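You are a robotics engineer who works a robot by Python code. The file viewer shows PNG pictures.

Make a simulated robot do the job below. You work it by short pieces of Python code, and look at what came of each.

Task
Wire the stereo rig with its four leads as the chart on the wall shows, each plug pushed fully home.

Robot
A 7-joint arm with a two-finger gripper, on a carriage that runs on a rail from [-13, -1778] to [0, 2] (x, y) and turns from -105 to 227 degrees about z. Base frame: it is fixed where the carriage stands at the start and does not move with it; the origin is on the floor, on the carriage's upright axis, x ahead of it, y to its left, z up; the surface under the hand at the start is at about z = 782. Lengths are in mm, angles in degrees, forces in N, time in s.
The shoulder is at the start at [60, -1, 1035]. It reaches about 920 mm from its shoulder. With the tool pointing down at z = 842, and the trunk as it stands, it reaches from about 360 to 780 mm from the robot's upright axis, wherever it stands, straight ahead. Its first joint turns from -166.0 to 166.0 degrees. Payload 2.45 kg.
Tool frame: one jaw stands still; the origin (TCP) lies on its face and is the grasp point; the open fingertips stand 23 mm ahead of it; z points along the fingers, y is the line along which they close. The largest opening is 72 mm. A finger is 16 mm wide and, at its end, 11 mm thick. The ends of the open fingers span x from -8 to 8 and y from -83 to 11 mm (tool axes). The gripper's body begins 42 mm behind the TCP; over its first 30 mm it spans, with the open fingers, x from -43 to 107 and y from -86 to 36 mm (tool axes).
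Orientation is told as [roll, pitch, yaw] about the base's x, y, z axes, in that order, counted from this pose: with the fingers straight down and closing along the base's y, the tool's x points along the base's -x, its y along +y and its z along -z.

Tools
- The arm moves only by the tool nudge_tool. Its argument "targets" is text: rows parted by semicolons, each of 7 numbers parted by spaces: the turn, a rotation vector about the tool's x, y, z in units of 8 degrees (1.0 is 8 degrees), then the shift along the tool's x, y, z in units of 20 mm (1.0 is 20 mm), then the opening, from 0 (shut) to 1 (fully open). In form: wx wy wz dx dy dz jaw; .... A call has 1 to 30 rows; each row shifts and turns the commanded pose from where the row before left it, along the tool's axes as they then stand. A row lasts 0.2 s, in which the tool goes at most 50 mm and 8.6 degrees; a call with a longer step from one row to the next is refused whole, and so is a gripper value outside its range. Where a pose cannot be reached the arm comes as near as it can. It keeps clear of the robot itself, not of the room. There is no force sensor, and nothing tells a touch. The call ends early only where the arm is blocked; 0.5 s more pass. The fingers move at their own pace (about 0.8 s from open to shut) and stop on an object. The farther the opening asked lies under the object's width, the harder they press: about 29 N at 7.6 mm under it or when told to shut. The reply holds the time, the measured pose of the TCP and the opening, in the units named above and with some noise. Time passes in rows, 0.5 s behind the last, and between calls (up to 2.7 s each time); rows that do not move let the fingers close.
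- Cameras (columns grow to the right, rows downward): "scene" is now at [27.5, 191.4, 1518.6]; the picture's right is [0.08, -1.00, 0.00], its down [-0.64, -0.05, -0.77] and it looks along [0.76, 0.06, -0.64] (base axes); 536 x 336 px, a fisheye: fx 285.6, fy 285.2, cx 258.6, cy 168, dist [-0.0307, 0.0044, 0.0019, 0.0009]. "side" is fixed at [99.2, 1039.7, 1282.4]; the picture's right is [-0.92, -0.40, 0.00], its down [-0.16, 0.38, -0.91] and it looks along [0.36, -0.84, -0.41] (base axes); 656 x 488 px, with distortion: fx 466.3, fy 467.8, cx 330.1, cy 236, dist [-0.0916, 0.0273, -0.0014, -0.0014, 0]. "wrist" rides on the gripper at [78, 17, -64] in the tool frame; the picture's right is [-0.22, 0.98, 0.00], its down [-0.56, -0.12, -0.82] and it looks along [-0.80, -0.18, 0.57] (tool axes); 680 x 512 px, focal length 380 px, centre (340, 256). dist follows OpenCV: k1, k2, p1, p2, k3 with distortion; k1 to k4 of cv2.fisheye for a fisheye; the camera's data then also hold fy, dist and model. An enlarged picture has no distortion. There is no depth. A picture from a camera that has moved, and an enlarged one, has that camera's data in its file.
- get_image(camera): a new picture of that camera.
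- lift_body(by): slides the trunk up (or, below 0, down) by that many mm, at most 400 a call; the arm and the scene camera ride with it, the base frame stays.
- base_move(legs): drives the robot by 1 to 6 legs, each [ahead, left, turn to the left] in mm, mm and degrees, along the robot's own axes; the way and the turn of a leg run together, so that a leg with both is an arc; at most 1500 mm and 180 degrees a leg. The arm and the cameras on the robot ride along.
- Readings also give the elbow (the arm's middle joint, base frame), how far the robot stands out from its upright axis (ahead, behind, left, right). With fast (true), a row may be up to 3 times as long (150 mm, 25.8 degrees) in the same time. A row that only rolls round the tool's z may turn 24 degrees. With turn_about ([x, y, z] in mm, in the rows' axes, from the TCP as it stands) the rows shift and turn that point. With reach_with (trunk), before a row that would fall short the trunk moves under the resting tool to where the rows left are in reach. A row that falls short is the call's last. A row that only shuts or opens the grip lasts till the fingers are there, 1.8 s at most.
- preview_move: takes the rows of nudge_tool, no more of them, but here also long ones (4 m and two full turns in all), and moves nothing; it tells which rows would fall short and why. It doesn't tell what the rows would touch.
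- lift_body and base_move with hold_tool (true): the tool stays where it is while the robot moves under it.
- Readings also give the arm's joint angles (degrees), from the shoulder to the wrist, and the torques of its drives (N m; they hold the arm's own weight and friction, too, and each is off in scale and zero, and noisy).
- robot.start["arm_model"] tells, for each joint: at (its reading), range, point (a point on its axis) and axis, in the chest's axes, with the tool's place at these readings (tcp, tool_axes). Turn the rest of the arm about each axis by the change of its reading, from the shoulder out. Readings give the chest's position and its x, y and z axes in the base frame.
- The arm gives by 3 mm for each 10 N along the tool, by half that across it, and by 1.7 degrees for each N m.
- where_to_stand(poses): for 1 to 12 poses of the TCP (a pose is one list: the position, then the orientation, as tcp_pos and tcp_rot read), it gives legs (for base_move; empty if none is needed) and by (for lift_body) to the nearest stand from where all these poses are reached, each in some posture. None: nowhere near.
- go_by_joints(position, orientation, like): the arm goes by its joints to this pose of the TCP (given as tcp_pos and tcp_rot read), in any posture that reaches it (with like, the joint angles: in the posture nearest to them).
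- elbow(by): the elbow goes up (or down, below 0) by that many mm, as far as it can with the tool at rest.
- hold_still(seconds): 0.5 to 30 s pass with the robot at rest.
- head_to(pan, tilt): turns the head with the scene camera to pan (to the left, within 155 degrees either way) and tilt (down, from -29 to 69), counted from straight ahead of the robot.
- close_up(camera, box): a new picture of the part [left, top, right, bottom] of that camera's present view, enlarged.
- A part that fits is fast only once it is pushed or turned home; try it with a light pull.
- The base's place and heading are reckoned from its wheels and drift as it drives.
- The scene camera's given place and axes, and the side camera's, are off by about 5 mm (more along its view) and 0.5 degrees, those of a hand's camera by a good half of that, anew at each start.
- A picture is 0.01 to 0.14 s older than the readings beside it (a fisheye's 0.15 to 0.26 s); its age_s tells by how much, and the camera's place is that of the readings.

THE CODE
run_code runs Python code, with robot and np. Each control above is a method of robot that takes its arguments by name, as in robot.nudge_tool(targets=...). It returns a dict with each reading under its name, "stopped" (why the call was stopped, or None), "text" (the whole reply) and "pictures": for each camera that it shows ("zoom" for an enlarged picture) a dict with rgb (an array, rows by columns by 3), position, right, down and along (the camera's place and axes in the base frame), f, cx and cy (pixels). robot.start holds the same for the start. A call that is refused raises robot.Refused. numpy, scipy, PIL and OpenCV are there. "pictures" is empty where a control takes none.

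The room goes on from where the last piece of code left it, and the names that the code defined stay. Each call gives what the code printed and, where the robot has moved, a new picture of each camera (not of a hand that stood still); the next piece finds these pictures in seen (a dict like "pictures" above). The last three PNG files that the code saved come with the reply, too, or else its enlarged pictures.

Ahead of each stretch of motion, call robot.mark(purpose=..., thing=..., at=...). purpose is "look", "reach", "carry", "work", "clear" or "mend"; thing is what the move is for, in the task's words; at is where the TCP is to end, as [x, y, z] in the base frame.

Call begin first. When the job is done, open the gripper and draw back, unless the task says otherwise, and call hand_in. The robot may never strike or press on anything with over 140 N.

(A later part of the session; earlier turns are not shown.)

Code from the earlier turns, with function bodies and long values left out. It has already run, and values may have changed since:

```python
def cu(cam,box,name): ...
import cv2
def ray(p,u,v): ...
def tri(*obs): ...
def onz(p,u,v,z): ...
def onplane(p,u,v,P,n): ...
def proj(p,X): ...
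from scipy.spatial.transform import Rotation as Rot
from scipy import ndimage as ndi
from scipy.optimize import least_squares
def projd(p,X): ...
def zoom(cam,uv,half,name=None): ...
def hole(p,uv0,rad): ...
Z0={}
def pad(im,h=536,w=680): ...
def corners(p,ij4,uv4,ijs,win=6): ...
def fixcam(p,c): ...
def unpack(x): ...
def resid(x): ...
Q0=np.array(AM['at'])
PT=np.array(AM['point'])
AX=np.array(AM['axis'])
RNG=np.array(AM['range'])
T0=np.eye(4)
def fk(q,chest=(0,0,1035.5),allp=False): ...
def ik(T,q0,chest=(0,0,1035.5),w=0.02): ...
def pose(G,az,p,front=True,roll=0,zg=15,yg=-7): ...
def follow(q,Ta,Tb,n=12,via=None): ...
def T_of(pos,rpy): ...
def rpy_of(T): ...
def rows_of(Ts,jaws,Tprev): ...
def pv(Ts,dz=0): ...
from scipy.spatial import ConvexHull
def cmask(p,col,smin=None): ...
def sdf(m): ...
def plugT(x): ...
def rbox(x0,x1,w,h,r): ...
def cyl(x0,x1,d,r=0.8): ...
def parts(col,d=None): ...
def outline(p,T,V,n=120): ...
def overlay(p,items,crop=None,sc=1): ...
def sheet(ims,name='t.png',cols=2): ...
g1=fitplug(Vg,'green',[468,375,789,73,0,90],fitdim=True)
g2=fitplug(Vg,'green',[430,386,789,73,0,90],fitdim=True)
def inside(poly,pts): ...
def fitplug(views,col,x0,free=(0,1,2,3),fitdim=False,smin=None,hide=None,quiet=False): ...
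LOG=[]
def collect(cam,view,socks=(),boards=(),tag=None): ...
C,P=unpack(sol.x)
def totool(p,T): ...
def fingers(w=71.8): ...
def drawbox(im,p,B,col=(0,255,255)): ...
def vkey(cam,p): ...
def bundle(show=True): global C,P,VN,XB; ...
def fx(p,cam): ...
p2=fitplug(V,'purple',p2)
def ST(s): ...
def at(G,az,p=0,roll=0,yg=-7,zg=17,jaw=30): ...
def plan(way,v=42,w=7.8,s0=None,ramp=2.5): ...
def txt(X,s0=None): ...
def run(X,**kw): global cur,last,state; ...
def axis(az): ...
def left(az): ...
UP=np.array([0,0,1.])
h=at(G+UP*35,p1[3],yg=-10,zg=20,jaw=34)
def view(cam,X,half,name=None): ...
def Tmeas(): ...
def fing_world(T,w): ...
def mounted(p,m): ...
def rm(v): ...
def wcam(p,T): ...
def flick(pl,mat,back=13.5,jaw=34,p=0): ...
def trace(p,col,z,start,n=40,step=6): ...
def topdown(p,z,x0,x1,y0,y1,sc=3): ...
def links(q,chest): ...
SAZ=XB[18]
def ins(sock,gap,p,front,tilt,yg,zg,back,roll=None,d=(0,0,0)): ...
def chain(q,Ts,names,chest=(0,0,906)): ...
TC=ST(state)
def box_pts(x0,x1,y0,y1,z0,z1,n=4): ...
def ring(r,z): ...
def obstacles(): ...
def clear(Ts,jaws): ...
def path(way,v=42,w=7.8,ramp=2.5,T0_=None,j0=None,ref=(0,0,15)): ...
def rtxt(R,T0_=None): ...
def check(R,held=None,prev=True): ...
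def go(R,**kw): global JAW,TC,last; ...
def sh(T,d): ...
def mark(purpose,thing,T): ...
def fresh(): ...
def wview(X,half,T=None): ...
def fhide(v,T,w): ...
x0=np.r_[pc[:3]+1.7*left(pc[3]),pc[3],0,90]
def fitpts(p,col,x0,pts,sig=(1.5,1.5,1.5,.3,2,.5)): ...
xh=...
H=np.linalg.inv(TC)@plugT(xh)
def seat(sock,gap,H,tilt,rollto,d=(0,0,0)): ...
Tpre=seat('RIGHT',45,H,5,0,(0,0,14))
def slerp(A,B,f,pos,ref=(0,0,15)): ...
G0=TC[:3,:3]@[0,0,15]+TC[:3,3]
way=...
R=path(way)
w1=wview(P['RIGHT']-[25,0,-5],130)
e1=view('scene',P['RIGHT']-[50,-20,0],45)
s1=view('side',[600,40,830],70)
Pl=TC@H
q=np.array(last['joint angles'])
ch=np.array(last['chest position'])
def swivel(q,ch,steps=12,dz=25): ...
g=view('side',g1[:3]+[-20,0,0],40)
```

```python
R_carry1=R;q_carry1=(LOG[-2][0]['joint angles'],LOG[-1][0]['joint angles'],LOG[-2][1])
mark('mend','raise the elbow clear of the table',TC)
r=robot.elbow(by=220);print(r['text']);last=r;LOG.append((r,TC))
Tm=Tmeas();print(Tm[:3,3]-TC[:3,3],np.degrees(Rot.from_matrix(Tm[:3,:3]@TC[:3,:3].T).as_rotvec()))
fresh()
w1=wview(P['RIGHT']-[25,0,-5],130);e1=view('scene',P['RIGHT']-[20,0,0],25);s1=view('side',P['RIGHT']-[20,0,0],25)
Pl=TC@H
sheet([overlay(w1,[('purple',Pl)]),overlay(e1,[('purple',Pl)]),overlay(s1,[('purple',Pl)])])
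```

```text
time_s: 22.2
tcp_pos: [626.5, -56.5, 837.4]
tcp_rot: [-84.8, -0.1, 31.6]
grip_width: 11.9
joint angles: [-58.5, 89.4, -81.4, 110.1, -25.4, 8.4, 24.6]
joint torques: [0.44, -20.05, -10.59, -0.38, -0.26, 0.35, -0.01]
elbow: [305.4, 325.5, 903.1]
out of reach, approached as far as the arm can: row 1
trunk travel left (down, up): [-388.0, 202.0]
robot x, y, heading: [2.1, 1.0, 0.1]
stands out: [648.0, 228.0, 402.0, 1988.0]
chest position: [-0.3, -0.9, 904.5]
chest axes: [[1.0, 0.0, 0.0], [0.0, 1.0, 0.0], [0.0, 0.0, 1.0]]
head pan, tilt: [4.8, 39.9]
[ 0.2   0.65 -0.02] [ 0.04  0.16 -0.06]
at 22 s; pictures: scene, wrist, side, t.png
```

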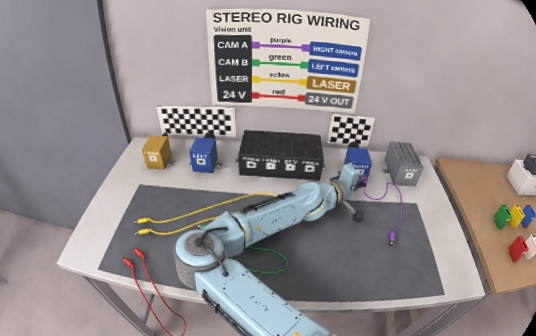

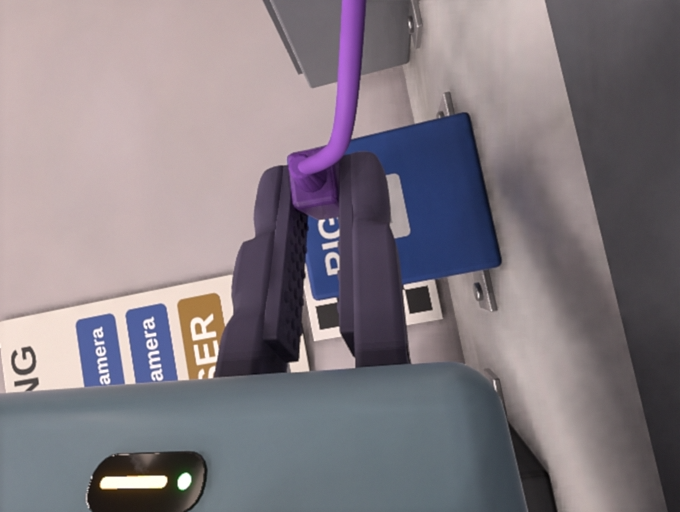

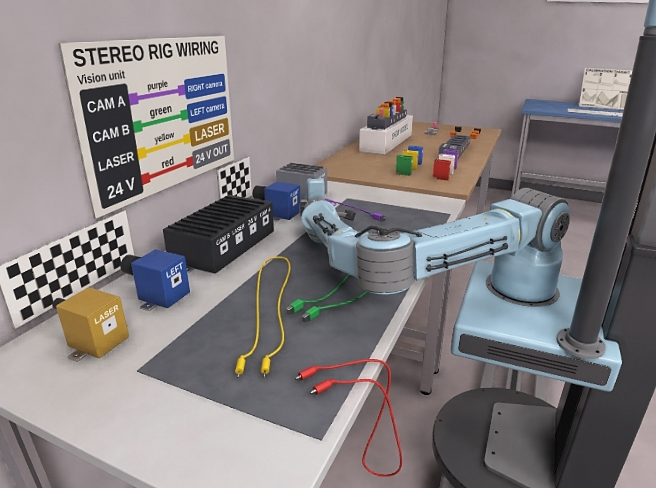

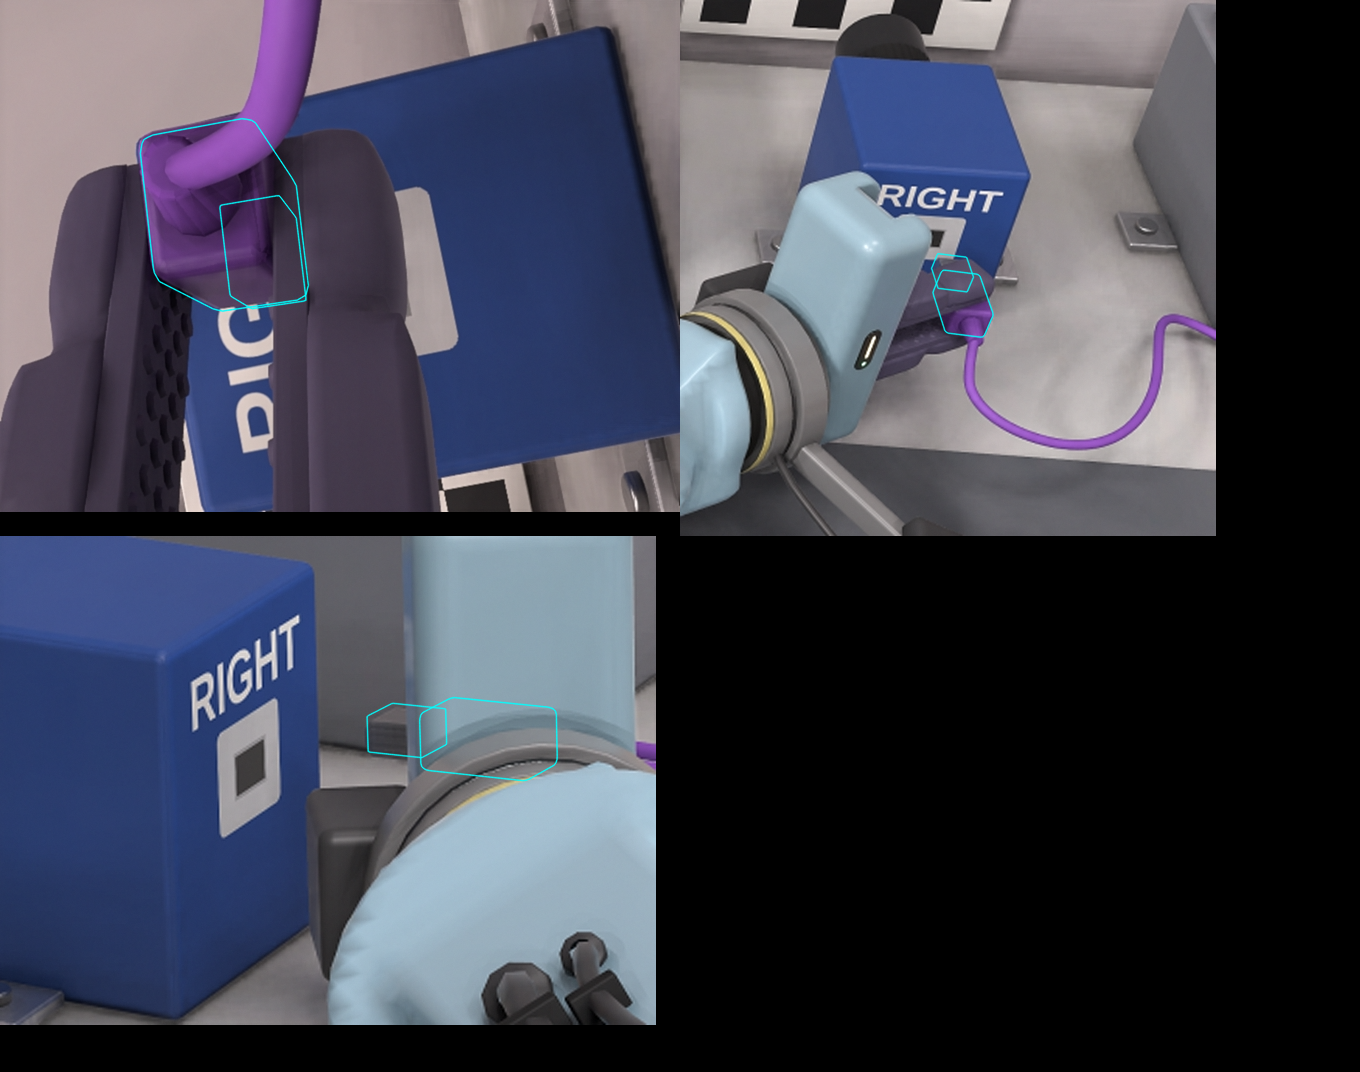

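```python
AXN=AX/np.linalg.norm(AX,axis=1)[:,None]
def rod(a,t):
    K=np.array([[0,-a[2],a[1]],[a[2],0,-a[0]],[-a[1],a[0],0]]);return np.eye(3)+np.sin(t)*K+(1-np.cos(t))*K@K
def fkJ(q,ch):
    R=np.eye(3);t=np.zeros(3);ps=[];as_=[]
    for i in range(7):
        ps.append(R@PT[i]+t+ch);as_.append(R@AXN[i]);Ri=rod(AXN[i],np.radians(q[i]-Q0[i]));t=t+R@(PT[i]-Ri@PT[i]);R=R@Ri
    T=np.eye(4);T[:3,:3]=R@T0[:3,:3];T[:3,3]=R@T0[:3,3]+t+ch;ps=np.array(ps);as_=np.array(as_)
    return T,np.vstack([np.cross(as_,T[:3,3]-ps).T/1000,as_.T]),ps
def simq(q,Ts,Tprev,ch=np.array([0,0,905.]),Wt=np.ones(7),kn=0.,qn=None,sub=3,lam=0.01):
    q=np.array(q,float);out=[];A=fkJ(q,ch)[0];off=A[:3,3]-Tprev[:3,3]
    for T in Ts:
        rv=Rot.from_matrix(T[:3,:3]@Tprev[:3,:3].T).as_rotvec()
        for k in range(1,sub+1):
            Rg=Rot.from_rotvec(rv*k/sub).as_matrix()@Tprev[:3,:3];pg=Tprev[:3,3]+(T[:3,3]-Tprev[:3,3])*k/sub+off
            for it in range(3):
                A,J,ps=fkJ(q,ch);e=np.r_[(pg-A[:3,3])/1000,Rot.from_matrix(Rg@A[:3,:3].T).as_rotvec()]
                w=1/np.array(Wt,float)
                for _ in range(2):
                    Jp=(w[:,None]*J.T)@np.linalg.inv(J@(w[:,None]*J.T)+lam**2*np.eye(6)*0.01);dq=Jp@e
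                    if it==0 and kn: dq+=(np.eye(7)-Jp@J)@(w*np.radians(qn-q))*kn/sub
                    n=q+np.degrees(dq);bad=(n<RNG[:,0])|(n>RNG[:,1])
                    if not bad.any(): break
                    w[bad]=1e-6
                q=np.clip(n,RNG[:,0],RNG[:,1])
        A,J,ps=fkJ(q,ch);out.append(np.r_[q,ps[3],np.linalg.norm(pg-A[:3,3])]);Tprev=T
    return np.array(out)
for kn in(0,0.01,0.03):
    o=simq(q_carry1[0],[x[0] for x in R_carry1],q_carry1[2],kn=kn,qn=Q0);print(kn,o[-1].round(),'min elbow z',o[:,9].min().round())
print(q_carry1[1])
print(simq(q_carry1[0],[x[0] for x in R_carry1],q_carry1[2])[::2].round())
st0=np.array([451.0,-125.2,1035.1,0,0,0,72.]);X1=plan([h],s0=st0) if np.ndim(h)==1 and len(h)==7 else None
print(simq(Q0,[ST(s) for s in X1],ST(st0))[-1].round(),'real [43.3, 29.2, 36.7, 117.4, -38.7, 48.2, -164.7]')
```

```text
0 [-59.  99. -89. 110.  51.  12. -49. 298. 325. 844.   0.] min elbow z 844.0
0.01 [-59.  98. -89. 110.  50.  12. -47. 298. 326. 847.   0.] min elbow z 847.0
0.03 [-59.  97. -88. 110.  46.  11. -44. 298. 326. 851.   0.] min elbow z 851.0
[-59.2, 96.8, -88.0, 110.0, 41.1, 10.6, -38.9]
[[  45.   50.   47.   98.  -49.   90. -171.  312. -211. 1146.    0.]
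 [  49.   43.   50.  103.  -42.   80. -161.  274. -205. 1185.    0.]
 [  52.   37.   52.  108.  -35.   63. -146.  245. -189. 1215.    0.]
 [  52.   31.   51.  114.  -30.   46. -130.  225. -162. 1241.    0.]
 [  45.   25.   44.  119.  -29.   27. -111.  216. -121. 1262.    0.]
 [  21.   20.   17.  124.  -35.    7.  -82.  222.  -52. 1275.    0.]
 [ -24.   24.  -33.  127.  -20.  -11.  -69.  243.   58. 1264.    0.]
 [ -42.   34.  -52.  128.    2.  -22.  -66.  265.  142. 1228.    0.]
 [ -51.   47.  -62.  126.   20.  -25.  -60.  282.  218. 1168.    0.]
 [ -56.   64.  -70.  122.   36.  -20.  -55.  295.  287. 1074.    0.]
 [ -59.   87.  -82.  114.   50.   -1.  -53.  299.  330.  921.    0.]
 [ -59.   99.  -89.  110.   51.   12.  -49.  298.  325.  844.    0.]]
[  39.   28.   30.  117.  -33.   47. -169.  242. -120. 1249.    0.] real [43.3, 29.2, 36.7, 117.4, -38.7, 48.2, -164.7]
at 22 s; pictures: none, as the robot has not moved
```

```python
def pred(R,q=None,T=None,show=False):
    o=simq(last['joint angles'] if q is None else q,[x[0] for x in R],TC if T is None else T,ch=np.array([0,0,last['chest position'][2]]),kn=0.03,qn=Q0)
    if show: print(o.round())
    print('pred q',o[-1,:7].round(),'elbow',o[-1,7:10].round(),'min elbow z',o[:,9].min().round(),'max err',o[:,10].max().round(1),'limit margin',np.minimum(o[:,:7]-RNG[:,0],RNG[:,1]-o[:,:7]).min(0).round());return o
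_=pred(path([(seat('RIGHT',18,H,5,0),0),(seat('RIGHT',0,H,5,0),0)],v=8),show=True)
# plate size from the first good views
for key in(('side','LEFT'),('wrist','RIGHT'),('wrist','CAMA'),('wrist','OUT'),('side','LASER')):
    p=fx(Z0[key][0],key[0]);s_=key[1];sc=10
    yy,zz=np.meshgrid(np.arange(22,-22,-1/sc),np.arange(18,-18,-1/sc));X=P[s_]+yy[...,None]*left(SAZ)+zz[...,None]*UP
    uv=proj(p,X.reshape(-1,3)).reshape(yy.shape+(2,)).astype(np.float32);im=cv2.remap(p['rgb'],uv[...,0],uv[...,1],cv2.INTER_LINEAR).min(2).astype(float)
    row=im[180+70:180+90].mean(0);col=im[:,220+80:220+100].mean(1)
    th=(row[220]+np.median(row[:40]))/2;i=np.nonzero(row>th)[0];lab,_=ndi.label(col>th);j=np.nonzero(lab==lab[180])[0]
    print(key,'y',22-i[0]/sc,22-i[-1]/sc,'z',18-j[0]/sc,18-j[-1]/sc)
def face(p,s_,half=(40,50),sc=6,off=0):
    yy,zz=np.meshgrid(np.arange(half[0],-half[0],-1/sc),np.arange(half[1],-half[1],-1/sc));X=P[s_]+yy[...,None]*left(SAZ)+zz[...,None]*UP+off*axis(SAZ)
    uv=proj(p,X.reshape(-1,3)).reshape(yy.shape+(2,)).astype(np.float32);im=cv2.remap(p['rgb'],uv[...,0],uv[...,1],cv2.INTER_LINEAR)
    c=np.array([half[0]*sc,half[1]*sc])
    for a_,b_ in((14,12.5),(6.55,4.6)): cv2.rectangle(im,tuple(np.round((c-[a_*sc,b_*sc])*16).astype(int)),tuple(np.round((c+[a_*sc,b_*sc])*16).astype(int)),(0,255,255),1,cv2.LINE_AA,4)
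    return im
w2=wview(P['RIGHT']-[0,0,8],130)
sheet([face(w2,'RIGHT'),face(fx(Z0['wrist','RIGHT'][0],'wrist'),'RIGHT'),face(s1,'RIGHT')],cols=3)
```

```text
[[-58.  90. -81. 110. -25.   9.  24. 305. 326. 902.   0.]
 [-58.  90. -81. 109. -24.   9.  23. 307. 324. 900.   0.]
 [-57.  90. -81. 108. -24.  10.  23. 311. 321. 897.   0.]
 [-57.  90. -81. 106. -23.  11.  22. 315. 318. 895.   0.]
 [-56.  91. -80. 105. -23.  12.  22. 319. 315. 894.   0.]
 [-55.  90. -80. 103. -23.  13.  21. 323. 311. 895.   0.]
 [-54.  90. -80. 101. -23.  14.  20. 328. 307. 896.   0.]
 [-54.  90. -80. 100. -23.  14.  19. 330. 305. 896.   0.]
 [-54.  90. -80. 100. -23.  14.  19. 331. 304. 896.   0.]]
pred q [-54.  90. -80. 100. -23.  14.  19.] elbow [331. 304. 896.] min elbow z 894.0 max err 0.0 limit margin [106.  27.  66.  37. 139. 150. 148.]
('side', 'LEFT') y 14.3 -13.799999999999997 z 12.3 -11.8
('wrist', 'RIGHT') y 14.0 -14.299999999999997 z 12.4 -11.899999999999999
('wrist', 'CAMA') y 13.8 -14.399999999999999 z 12.5 -11.7
('wrist', 'OUT') y 14.2 -14.0 z 12.5 -11.7
('side', 'LASER') y 14.2 -13.899999999999999 z 12.3 -11.8
at 22 s; pictures: t.png
```

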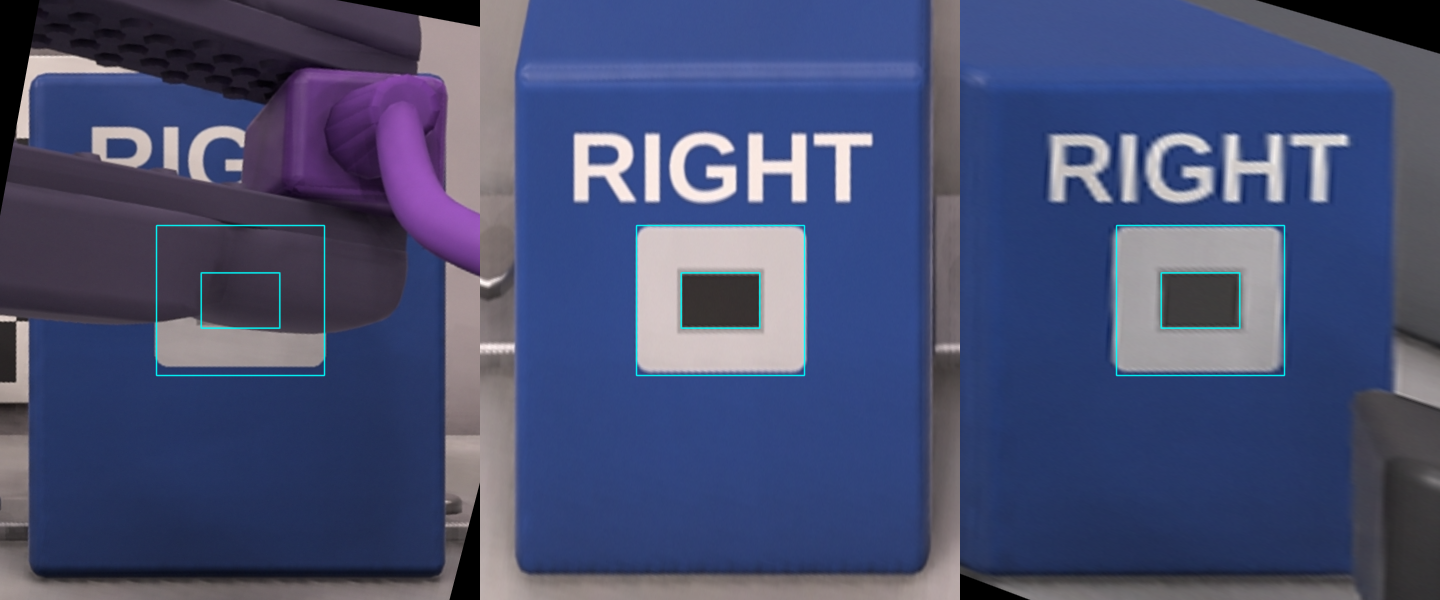

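```python
d=np.array([0,0,0.8])
Tn=seat('RIGHT',17,H,5,0,d)
R=path([(seat('RIGHT',27,H,5,0,d+[0,0,2]),0),(Tn,0)],v=10,ramp=1.5);check(R,12,prev=False)
mark('carry','purple lead, plug for the RIGHT camera',Tn)
r=go(R);fresh()
w2=wview(P['RIGHT']-[0,0,8],130);e1=view('scene',P['RIGHT']-[20,0,0],25);s1=view('side',P['RIGHT']-[20,0,0],25)
Pl=TC@H
sheet([face(w2,'RIGHT'),overlay(w2,[('purple',Pl)]),overlay(e1,[('purple',Pl)]),overlay(s1,[('purple',Pl)])])
```

```text
5 rows
near: {'body-table': (11.5, 4), 'cam-table': (12.1, 4), 'flange-table': (12.1, 4), 'wrist-table': (12.0, 4)}
5 rows; t 23.5 stopped None | cmd [654.3  -57.4  824.22] 
  err [-0.2  -0.9  -0.32] [ 0.04  0.16 -0.06] grip 11.9 q [-55.3, 90.1, -80.0, 104.0, -25.7, 12.0, 23.6] 
  tau [0.51, -20.83, -10.67, 0.85, -0.39, 0.28, 0.02] chest 904.5
   ["joints allow a turn about the tool's z of: [240.0, -230.0]"]
at 24 s; pictures: scene, wrist, side, t.png
```

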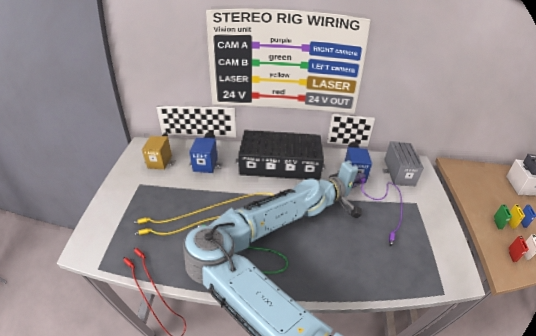

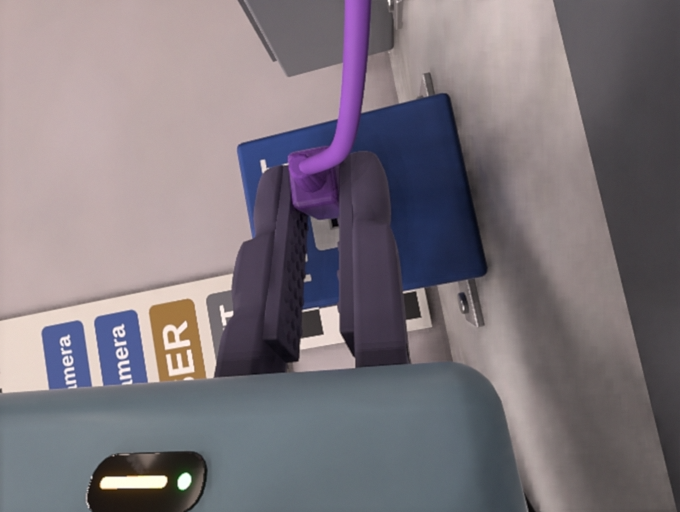

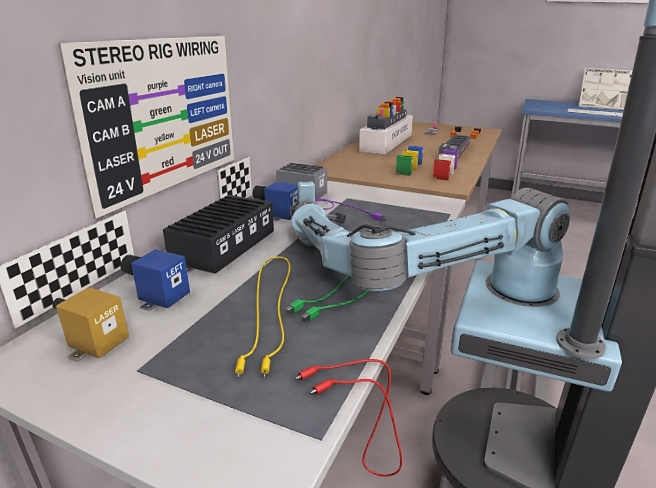

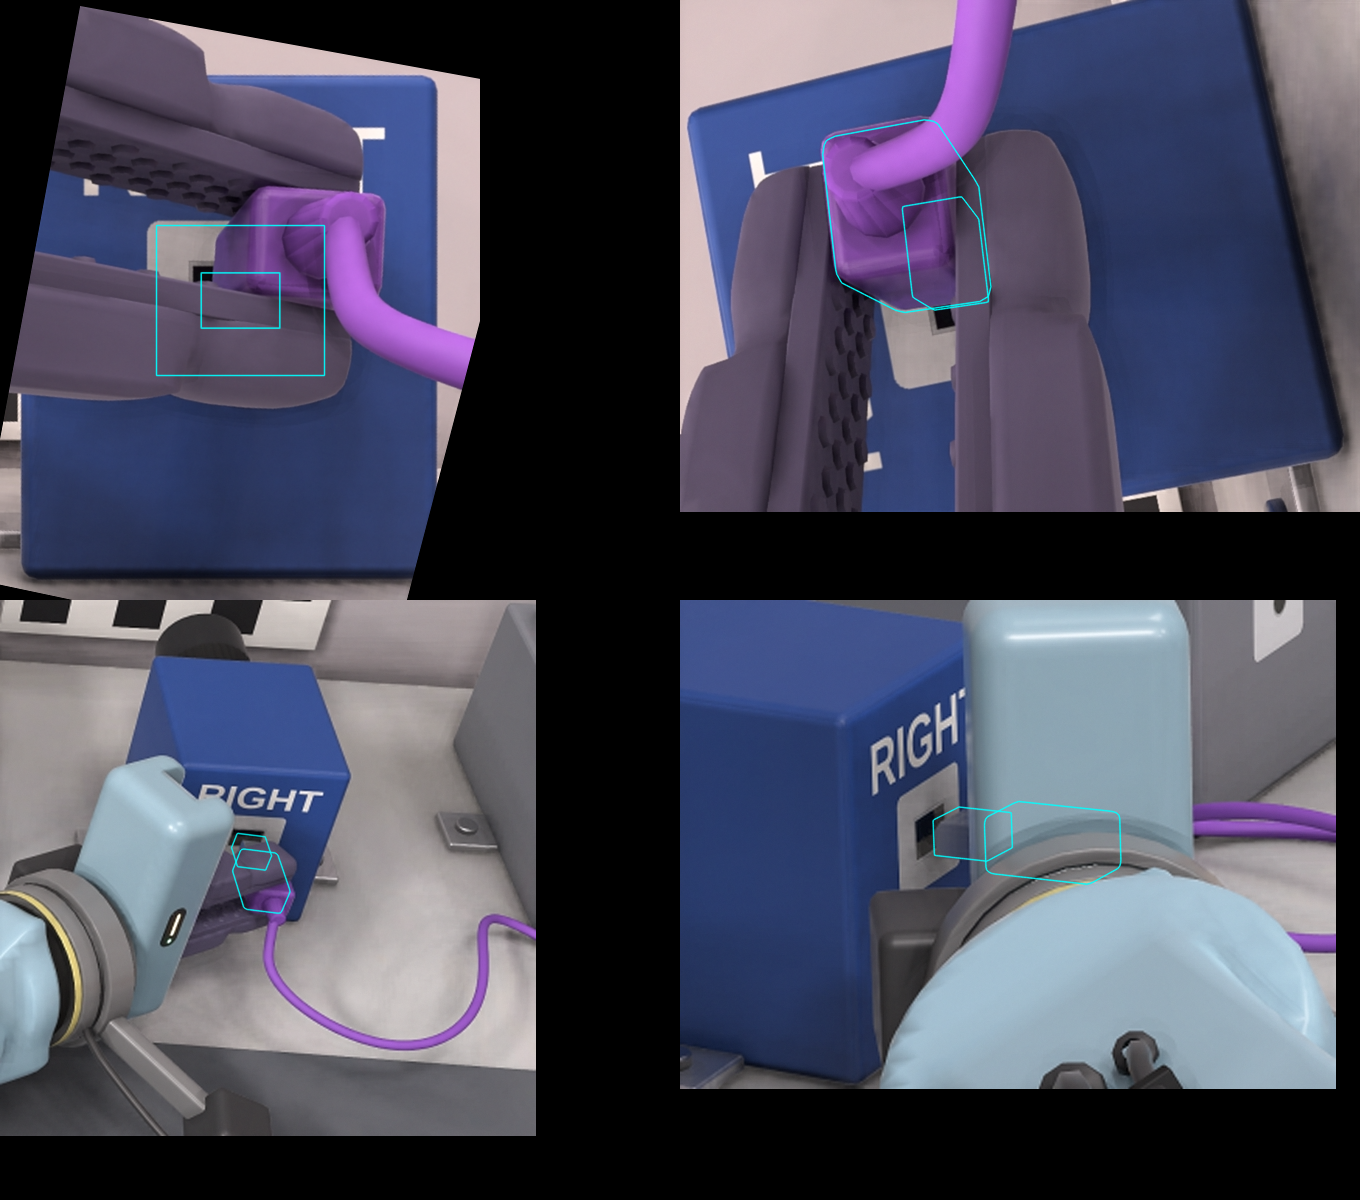

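```python
d=np.array([0,1.4,1.2])
def push(sock,H,tilt,d,gaps,rollto=0): return [(seat(sock,g,H,t,rollto,d),0) for g,t in zip(gaps,np.broadcast_to(tilt,len(gaps)))]
R=push('RIGHT',H,[5,5,5,5,4.8,4.5,4.2,4,4,4],d,[16,14.5,12.5,10,7,4,1,-1.5,-3,-3]);check(R,12,prev=False)
mark('work','purple lead, push the plug home in the RIGHT camera',R[-1][0])
r=go(R);fresh()
def gapof(sock,H,T=None):
    Pl=(Tmeas() if T is None else T)@H;v=P[sock]-Pl[:3,3];return np.array([v@axis(SAZ),-v@left(SAZ),-v[2]])
print('gap,left,up by reading',gapof('RIGHT',H))
w2=wview(P['RIGHT']-[0,0,8],130,Tmeas());e1=view('scene',P['RIGHT']-[20,0,0],25);s1=view('side',P['RIGHT']-[20,0,0],25)
Pl=Tmeas()@H
sheet([face(w2,'RIGHT'),overlay(w2,[('purple',Pl)]),overlay(e1,[('purple',Pl)]),overlay(s1,[('purple',Pl)])])
```

```text
10 rows
near: {'body-table': (10.3, 9), 'cam-table': (10.5, 9), 'flange-table': (9.6, 9), 'wrist-table': (8.3, 7), 'fing-RIGHT': (0.6, 9)}
10 rows; t 25.7 stopped None | cmd [674.33 -56.22 823.78] 
  err [-3.43  0.22  0.72] [ 0.34 -0.13 -0.76] grip 11.9 q [-53.6, 90.3, -79.7, 99.9, -26.2, 15.9, 22.4] 
  tau [0.35, -21.73, -11.11, -4.99, -0.72, -1.67, -0.02] chest 904.0
   ["joints allow a turn about the tool's z of: [230.0, -220.0]"]
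gap,left,up by reading [0.67 1.25 2.1 ]
at 26 s; pictures: scene, wrist, side, t.png
```

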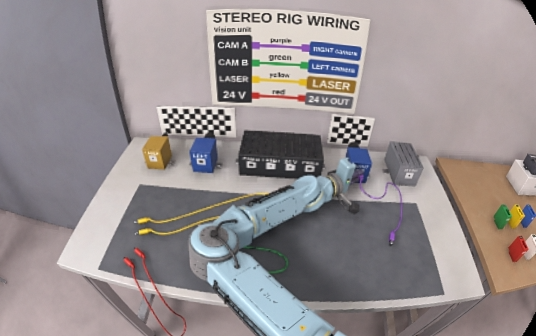

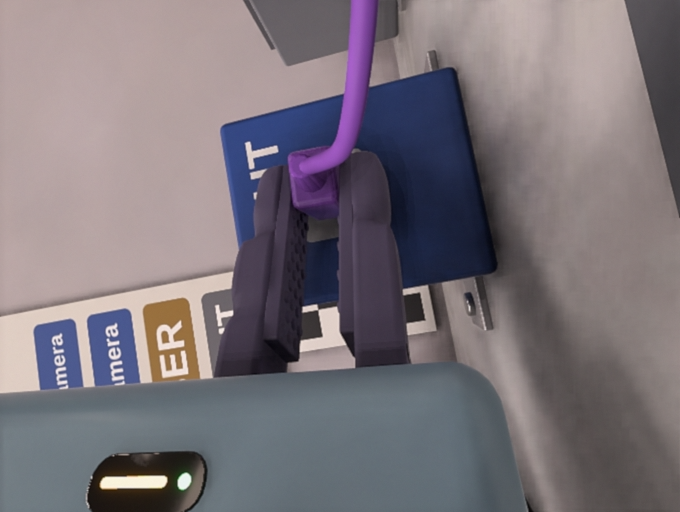

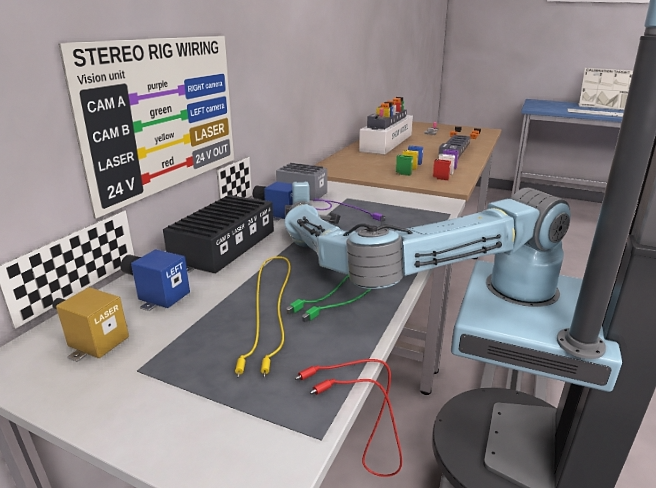

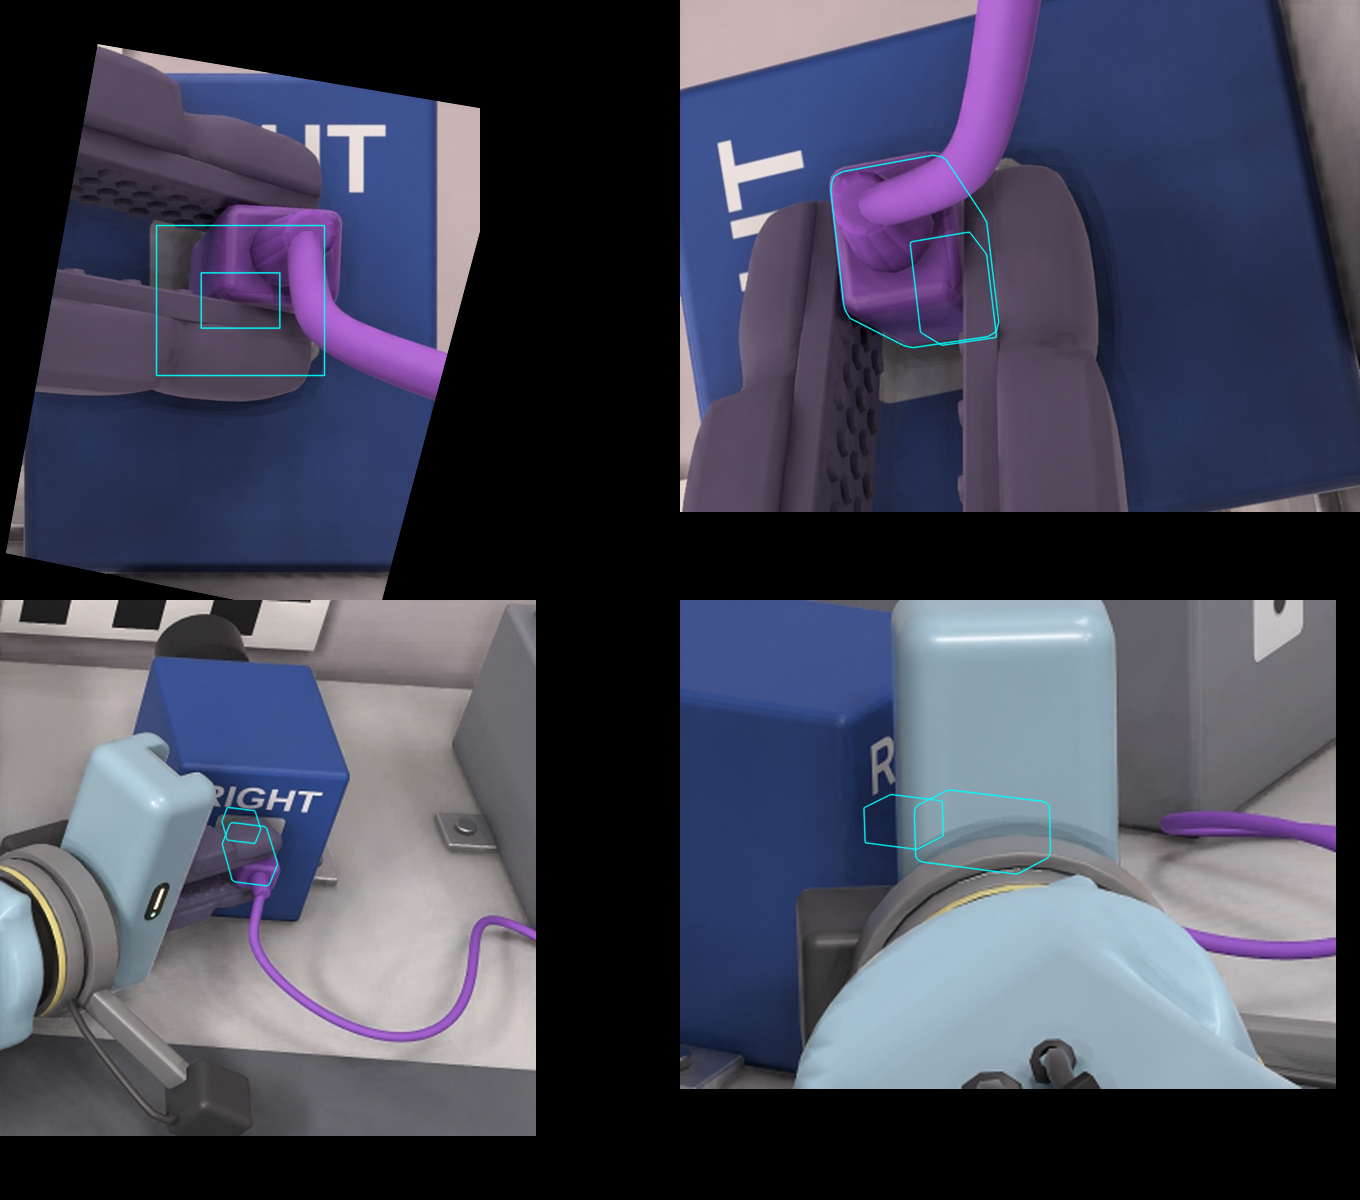

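```python
def force(ref,r=None):
    r=last if r is None else r
    A,J,ps=fkJ(np.array(r['joint angles']),np.zeros(3));dt=np.array(r['joint torques'])-np.array(ref['joint torques'])
    Gp=A[:3,:3]@[-11,-6,26]/1000;Jv=J[:3]+np.cross(J[3:].T,Gp).T
    return np.linalg.lstsq(Jv.T,dt,rcond=None)[0]
ref=LOG[-2][0];print('force',force(ref))
R=push('RIGHT',H,4,d+[0,0,0],[-4.5,-5.5]);r=go(R);print('force',force(ref),'gap',gapof('RIGHT',H))
fresh();w2=wview(P['RIGHT']-[0,0,8],130,Tmeas());sheet([face(w2,'RIGHT'),overlay(w2,[('purple',Tmeas()@H)])])
```

```text
force [16.61 -1.53 -0.66]
2 rows; t 26.3 stopped None | cmd [676.83 -56.24 823.78] 
  err [-4.63 -0.26 -0.18] [ 0.3  -0.27 -0.86] grip 11.3 q [-53.5, 90.2, -79.6, 99.5, -26.3, 16.4, 22.2] 
  tau [0.43, -23.9, -12.63, -7.51, -1.12, -2.35, -0.18] chest 904.0
   ["joints allow a turn about the tool's z of: [230.0, -220.0]"]
force [24.11 -2.27  2.23] gap [-0.6   0.72  1.26]
at 26 s; pictures: scene, wrist, side, t.png
```

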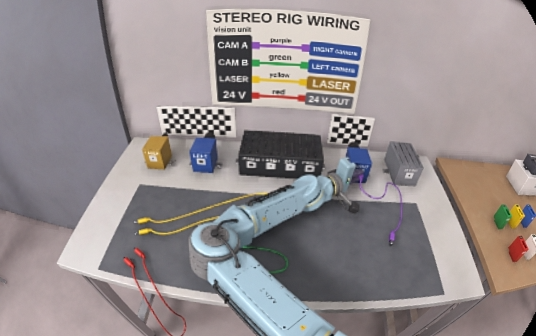

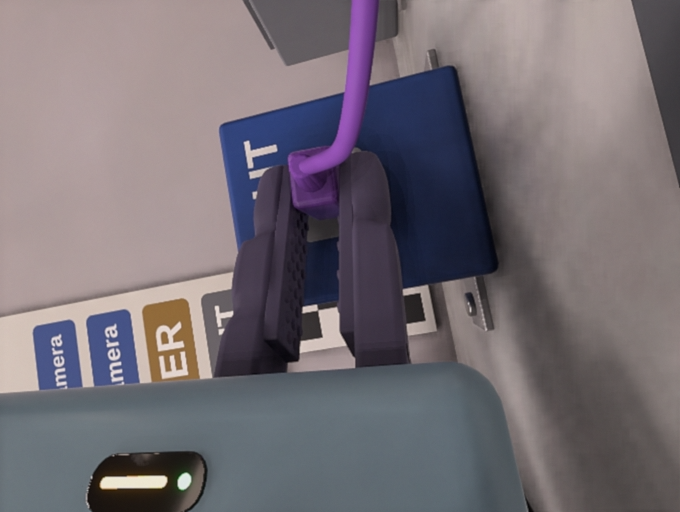

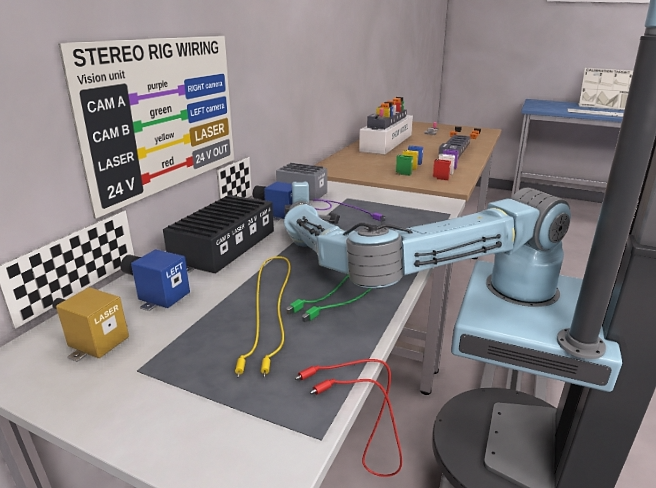

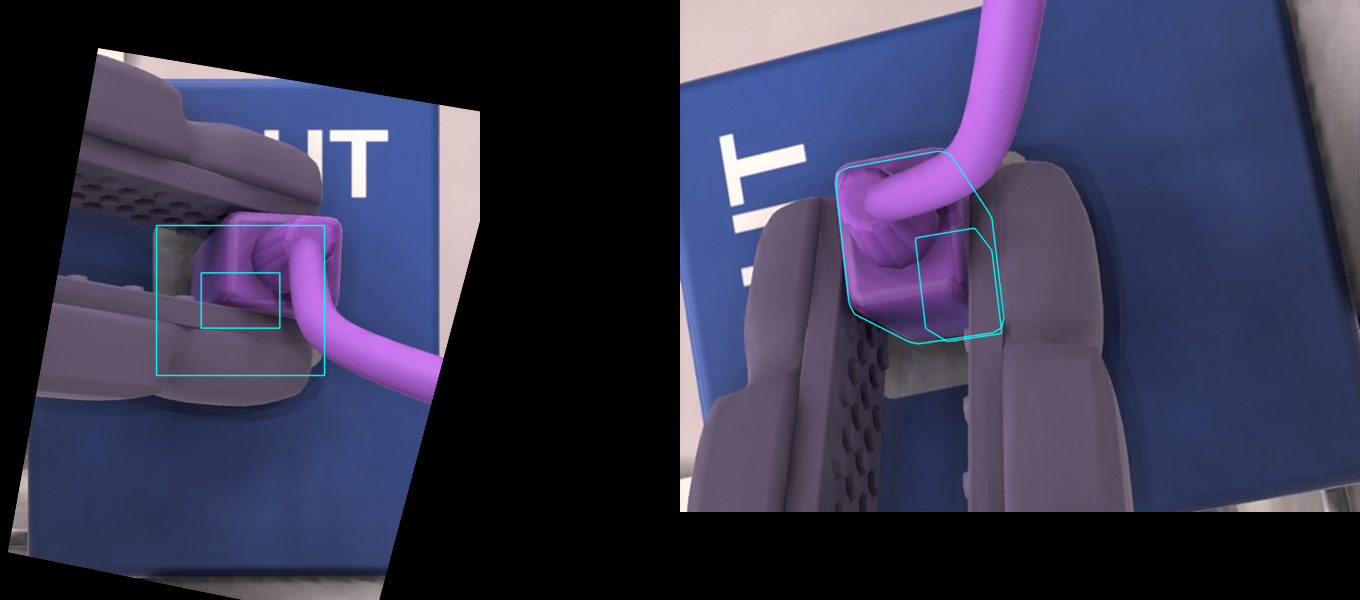

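```python
wA=robot.close_up(camera='wrist',box=[200,60,520,300])['pictures']['zoom']
R=push('RIGHT',H,4,d,[-2.5,0,1.0]);mark('work','purple lead, light pull on the plug in the RIGHT camera',R[-1][0]);r=go(R);print('force',force(ref),'gap',gapof('RIGHT',H))
fresh();wB=robot.close_up(camera='wrist',box=[200,60,520,300])['pictures']['zoom']
def scale_change(A,B,lo=(95,120,40),hi=(125,255,255)):
    out=[]
    for p in(A,B):
        m=cv2.inRange(cv2.cvtColor(p['rgb'],cv2.COLOR_RGB2HSV),lo,hi)>0;ys,xs=np.nonzero(ndi.binary_opening(m,iterations=2));out.append(ConvexHull(np.stack([xs,ys],1)).volume)
    return np.sqrt(out[1]/out[0])
print('box size ratio',scale_change(wA,wB))
sheet([wA['rgb'],wB['rgb']])
```

```text
3 rows; t 27.1 stopped None | cmd [670.33 -56.19 823.81] 
  err [ 1.67 -0.61 -0.21] [ 0.25 -0.18 -0.16] grip 12.1 q [-53.7, 90.5, -80.0, 100.2, -26.1, 15.1, 22.7] 
  tau [-1.76, -22.09, -10.67, -0.04, -0.57, 0.1, -0.05] chest 904.5
   ["joints allow a turn about the tool's z of: [230.0, -230.0]"]
force [-1.26  3.86  1.15] gap [-0.61  0.71  1.25]
box size ratio 1.000793110186932
at 27 s; pictures: scene, wrist, side, t.png
```

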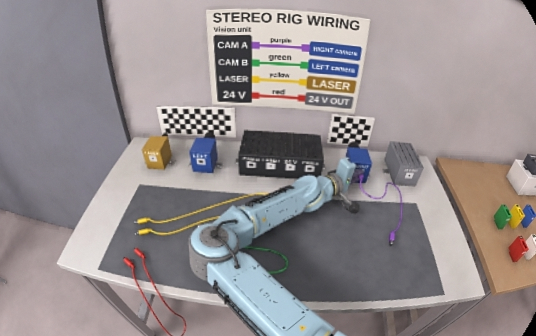

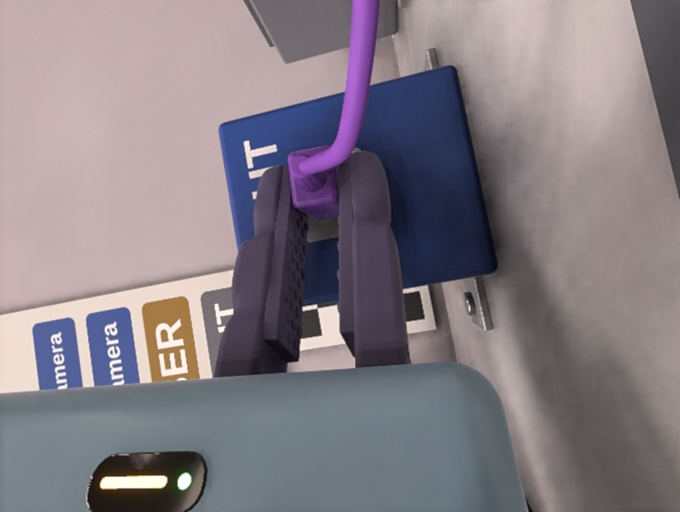

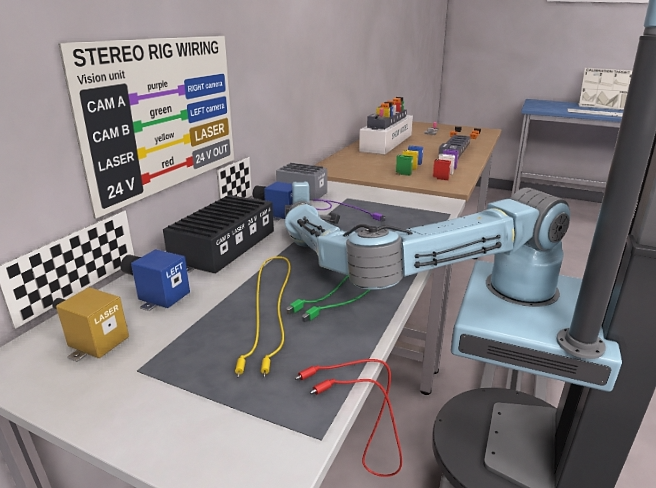

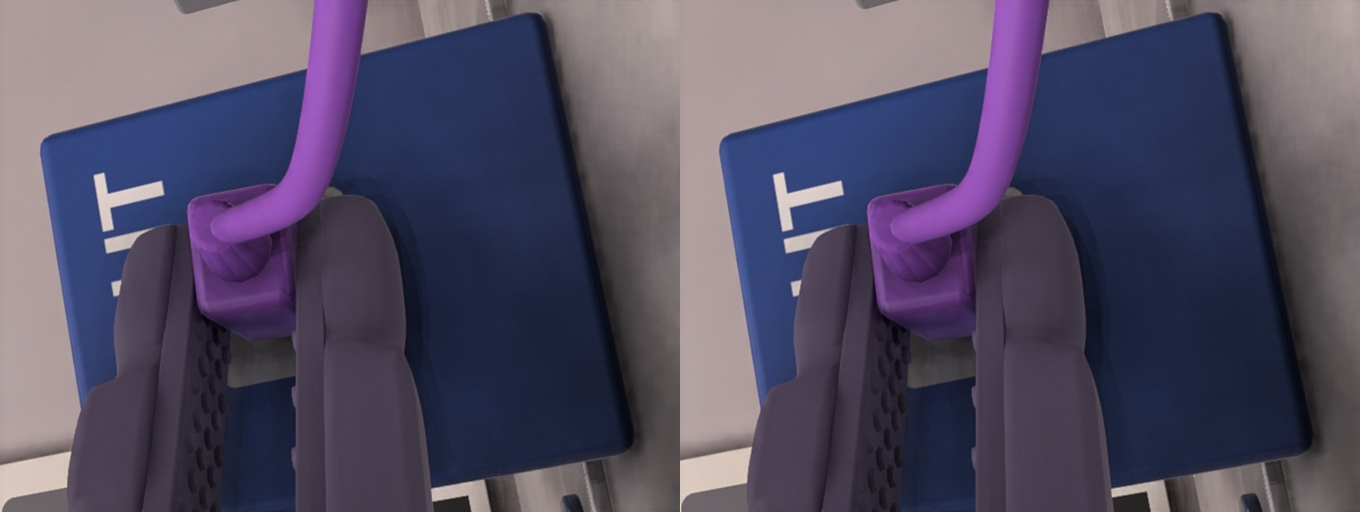

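```python
e1=view('scene',p2[:3]+[40,-20,0],40);s1=view('side',p2[:3]+[30,0,0],40)
p2n=fitplug([e1,s1],'purple',p2,free=(0,1,2,3,5));print(p2n-p2)
e2=view('scene',[580,-150,790],70)
sheet([overlay(e1,[('purple',p2n)]),overlay(s1,[('purple',p2n)]),e2['rgb']])
MAT=781.3
def grip_pose(pl,back,p,front,yg,half,lift=0,clr=1.5,roll=0):
    """fingertip's lowest corner 'clr' over the mat; 'half' is the axis height of the plug"""
    zg=23-((half-clr)-8*np.sin(np.radians(p)))/np.cos(np.radians(p))
    G=pl[:3]-back*axis(pl[3]);G[2]=MAT+half+lift
    return pose(G,pl[3],p,front,roll,zg,yg)
Th=grip_pose(p2n,13.2,32,False,-10,8,lift=26)
T1=seat('RIGHT',-0.3,H,4,0,d+[0,-0.3,-0.2]);zt=T1[:3,2].copy();zt[2]=0;zt/=np.linalg.norm(zt)
T2=sh(T1,-zt*4+[0,0,-1.3]);T3=sh(T1,-zt*26+[0,0,-0.5])
rel=[(T1,12.),(T1,20.),(sh(T1,[0,0,-1.0]),23.)]
G3=T3[:3,:3]@[0,0,15]+T3[:3,3];Gh=Th[:3,:3]@[0,0,15]+Th[:3,3]
way=[(T3,24),(slerp(T3,Th,0.03,G3-zt*12+[0,0,22]),24),(slerp(T3,Th,0.25,[610,-50,890]),24),(slerp(T3,Th,0.65,[520,-105,885]),24),(Th,24)]
R=rel+path(way,T0_=rel[-1][0],j0=23.);DONE=[];check(R);o=pred(R,show=True)
```

```text
purple [ 455.92 -138.71  788.31  161.63    0.     91.86]  med res 0.2
[ 0.13  0.31 -0.15 -0.97  0.    1.86]
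28 rows
near: {'body-table': (8.3, 2), 'cam-table': (8.5, 2), 'flange-table': (7.6, 2), 'wrist-table': (6.3, 2), 'fing-RIGHT': (2.9, 2), 'motor-table': (19.4, 2)}
every row is in reach
[[ -54.   91.  -80.  100.  -26.   15.   23.  331.  304.  893.    0.]
 [ -54.   91.  -80.  100.  -26.   15.   22.  331.  304.  892.    0.]
 [ -54.   91.  -80.  100.  -25.   15.   22.  331.  304.  891.    0.]
 [ -55.   91.  -80.  101.  -25.   15.   22.  325.  309.  892.    0.]
 [ -58.   90.  -80.  103.  -25.   16.   21.  309.  323.  900.    0.]
 [ -60.   85.  -81.  108.  -27.    6.   19.  297.  330.  935.    0.]
 [ -61.   81.  -83.  114.  -27.   -5.   16.  290.  331.  962.    0.]
 [ -61.   77.  -84.  118.  -28.  -15.   13.  286.  328.  992.    0.]
 [ -61.   72.  -84.  121.  -29.  -23.    9.  283.  319. 1026.    0.]
 [ -60.   66.  -84.  124.  -31.  -29.    4.  281.  303. 1065.    0.]
 [ -58.   60.  -82.  126.  -35.  -34.   -1.  279.  280. 1103.    0.]
 [ -56.   53.  -80.  127.  -41.  -36.   -6.  276.  252. 1141.    0.]
 [ -53.   47.  -78.  127.  -48.  -38.   -9.  272.  219. 1175.    0.]
 [ -49.   41.  -74.  127.  -58.  -38.  -11.  267.  183. 1204.    0.]
 [ -45.   36.  -71.  126.  -70.  -38.   -9.  262.  150. 1225.    0.]
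 [ -41.   33.  -68.  124.  -82.  -41.   -5.  260.  125. 1237.    0.]
 [ -37.   32.  -66.  122.  -92.  -46.   -1.  263.  107. 1242.    0.]
 [ -33.   31.  -64.  119.  -99.  -52.    3.  268.   92. 1243.    0.]
 [ -28.   31.  -62.  117. -105.  -59.    6.  275.   78. 1242.    0.]
 [ -24.   32.  -59.  113. -110.  -66.    8.  285.   66. 1238.    0.]
 [ -21.   33.  -56.  111. -113.  -72.    9.  297.   55. 1232.    0.]
 [ -17.   35.  -54.  108. -116.  -77.    9.  310.   44. 1223.    0.]
 [ -14.   37.  -51.  105. -119.  -82.    8.  324.   35. 1213.    0.]
 [ -12.   40.  -48.  103. -121.  -87.    7.  338.   28. 1201.    0.]
 [ -10.   42.  -46.  100. -124.  -91.    6.  352.   21. 1188.    0.]
 [  -8.   45.  -44.   98. -127.  -94.    5.  366.   17. 1173.    0.]
 [  -7.   46.  -43.   97. -128.  -96.    4.  374.   14. 1164.    0.]
 [  -7.   47.  -42.   96. -129.  -97.    4.  376.   12. 1162.    0.]]
pred q [  -7.   47.  -42.   96. -129.  -97.    4.] elbow [ 376.   12. 1162.] min elbow z 891.0 max err 0.0 limit margin [103.  27.  63.  20.  35.  67. 149.]
at 27 s; pictures: scene, wrist, side, t.png
```

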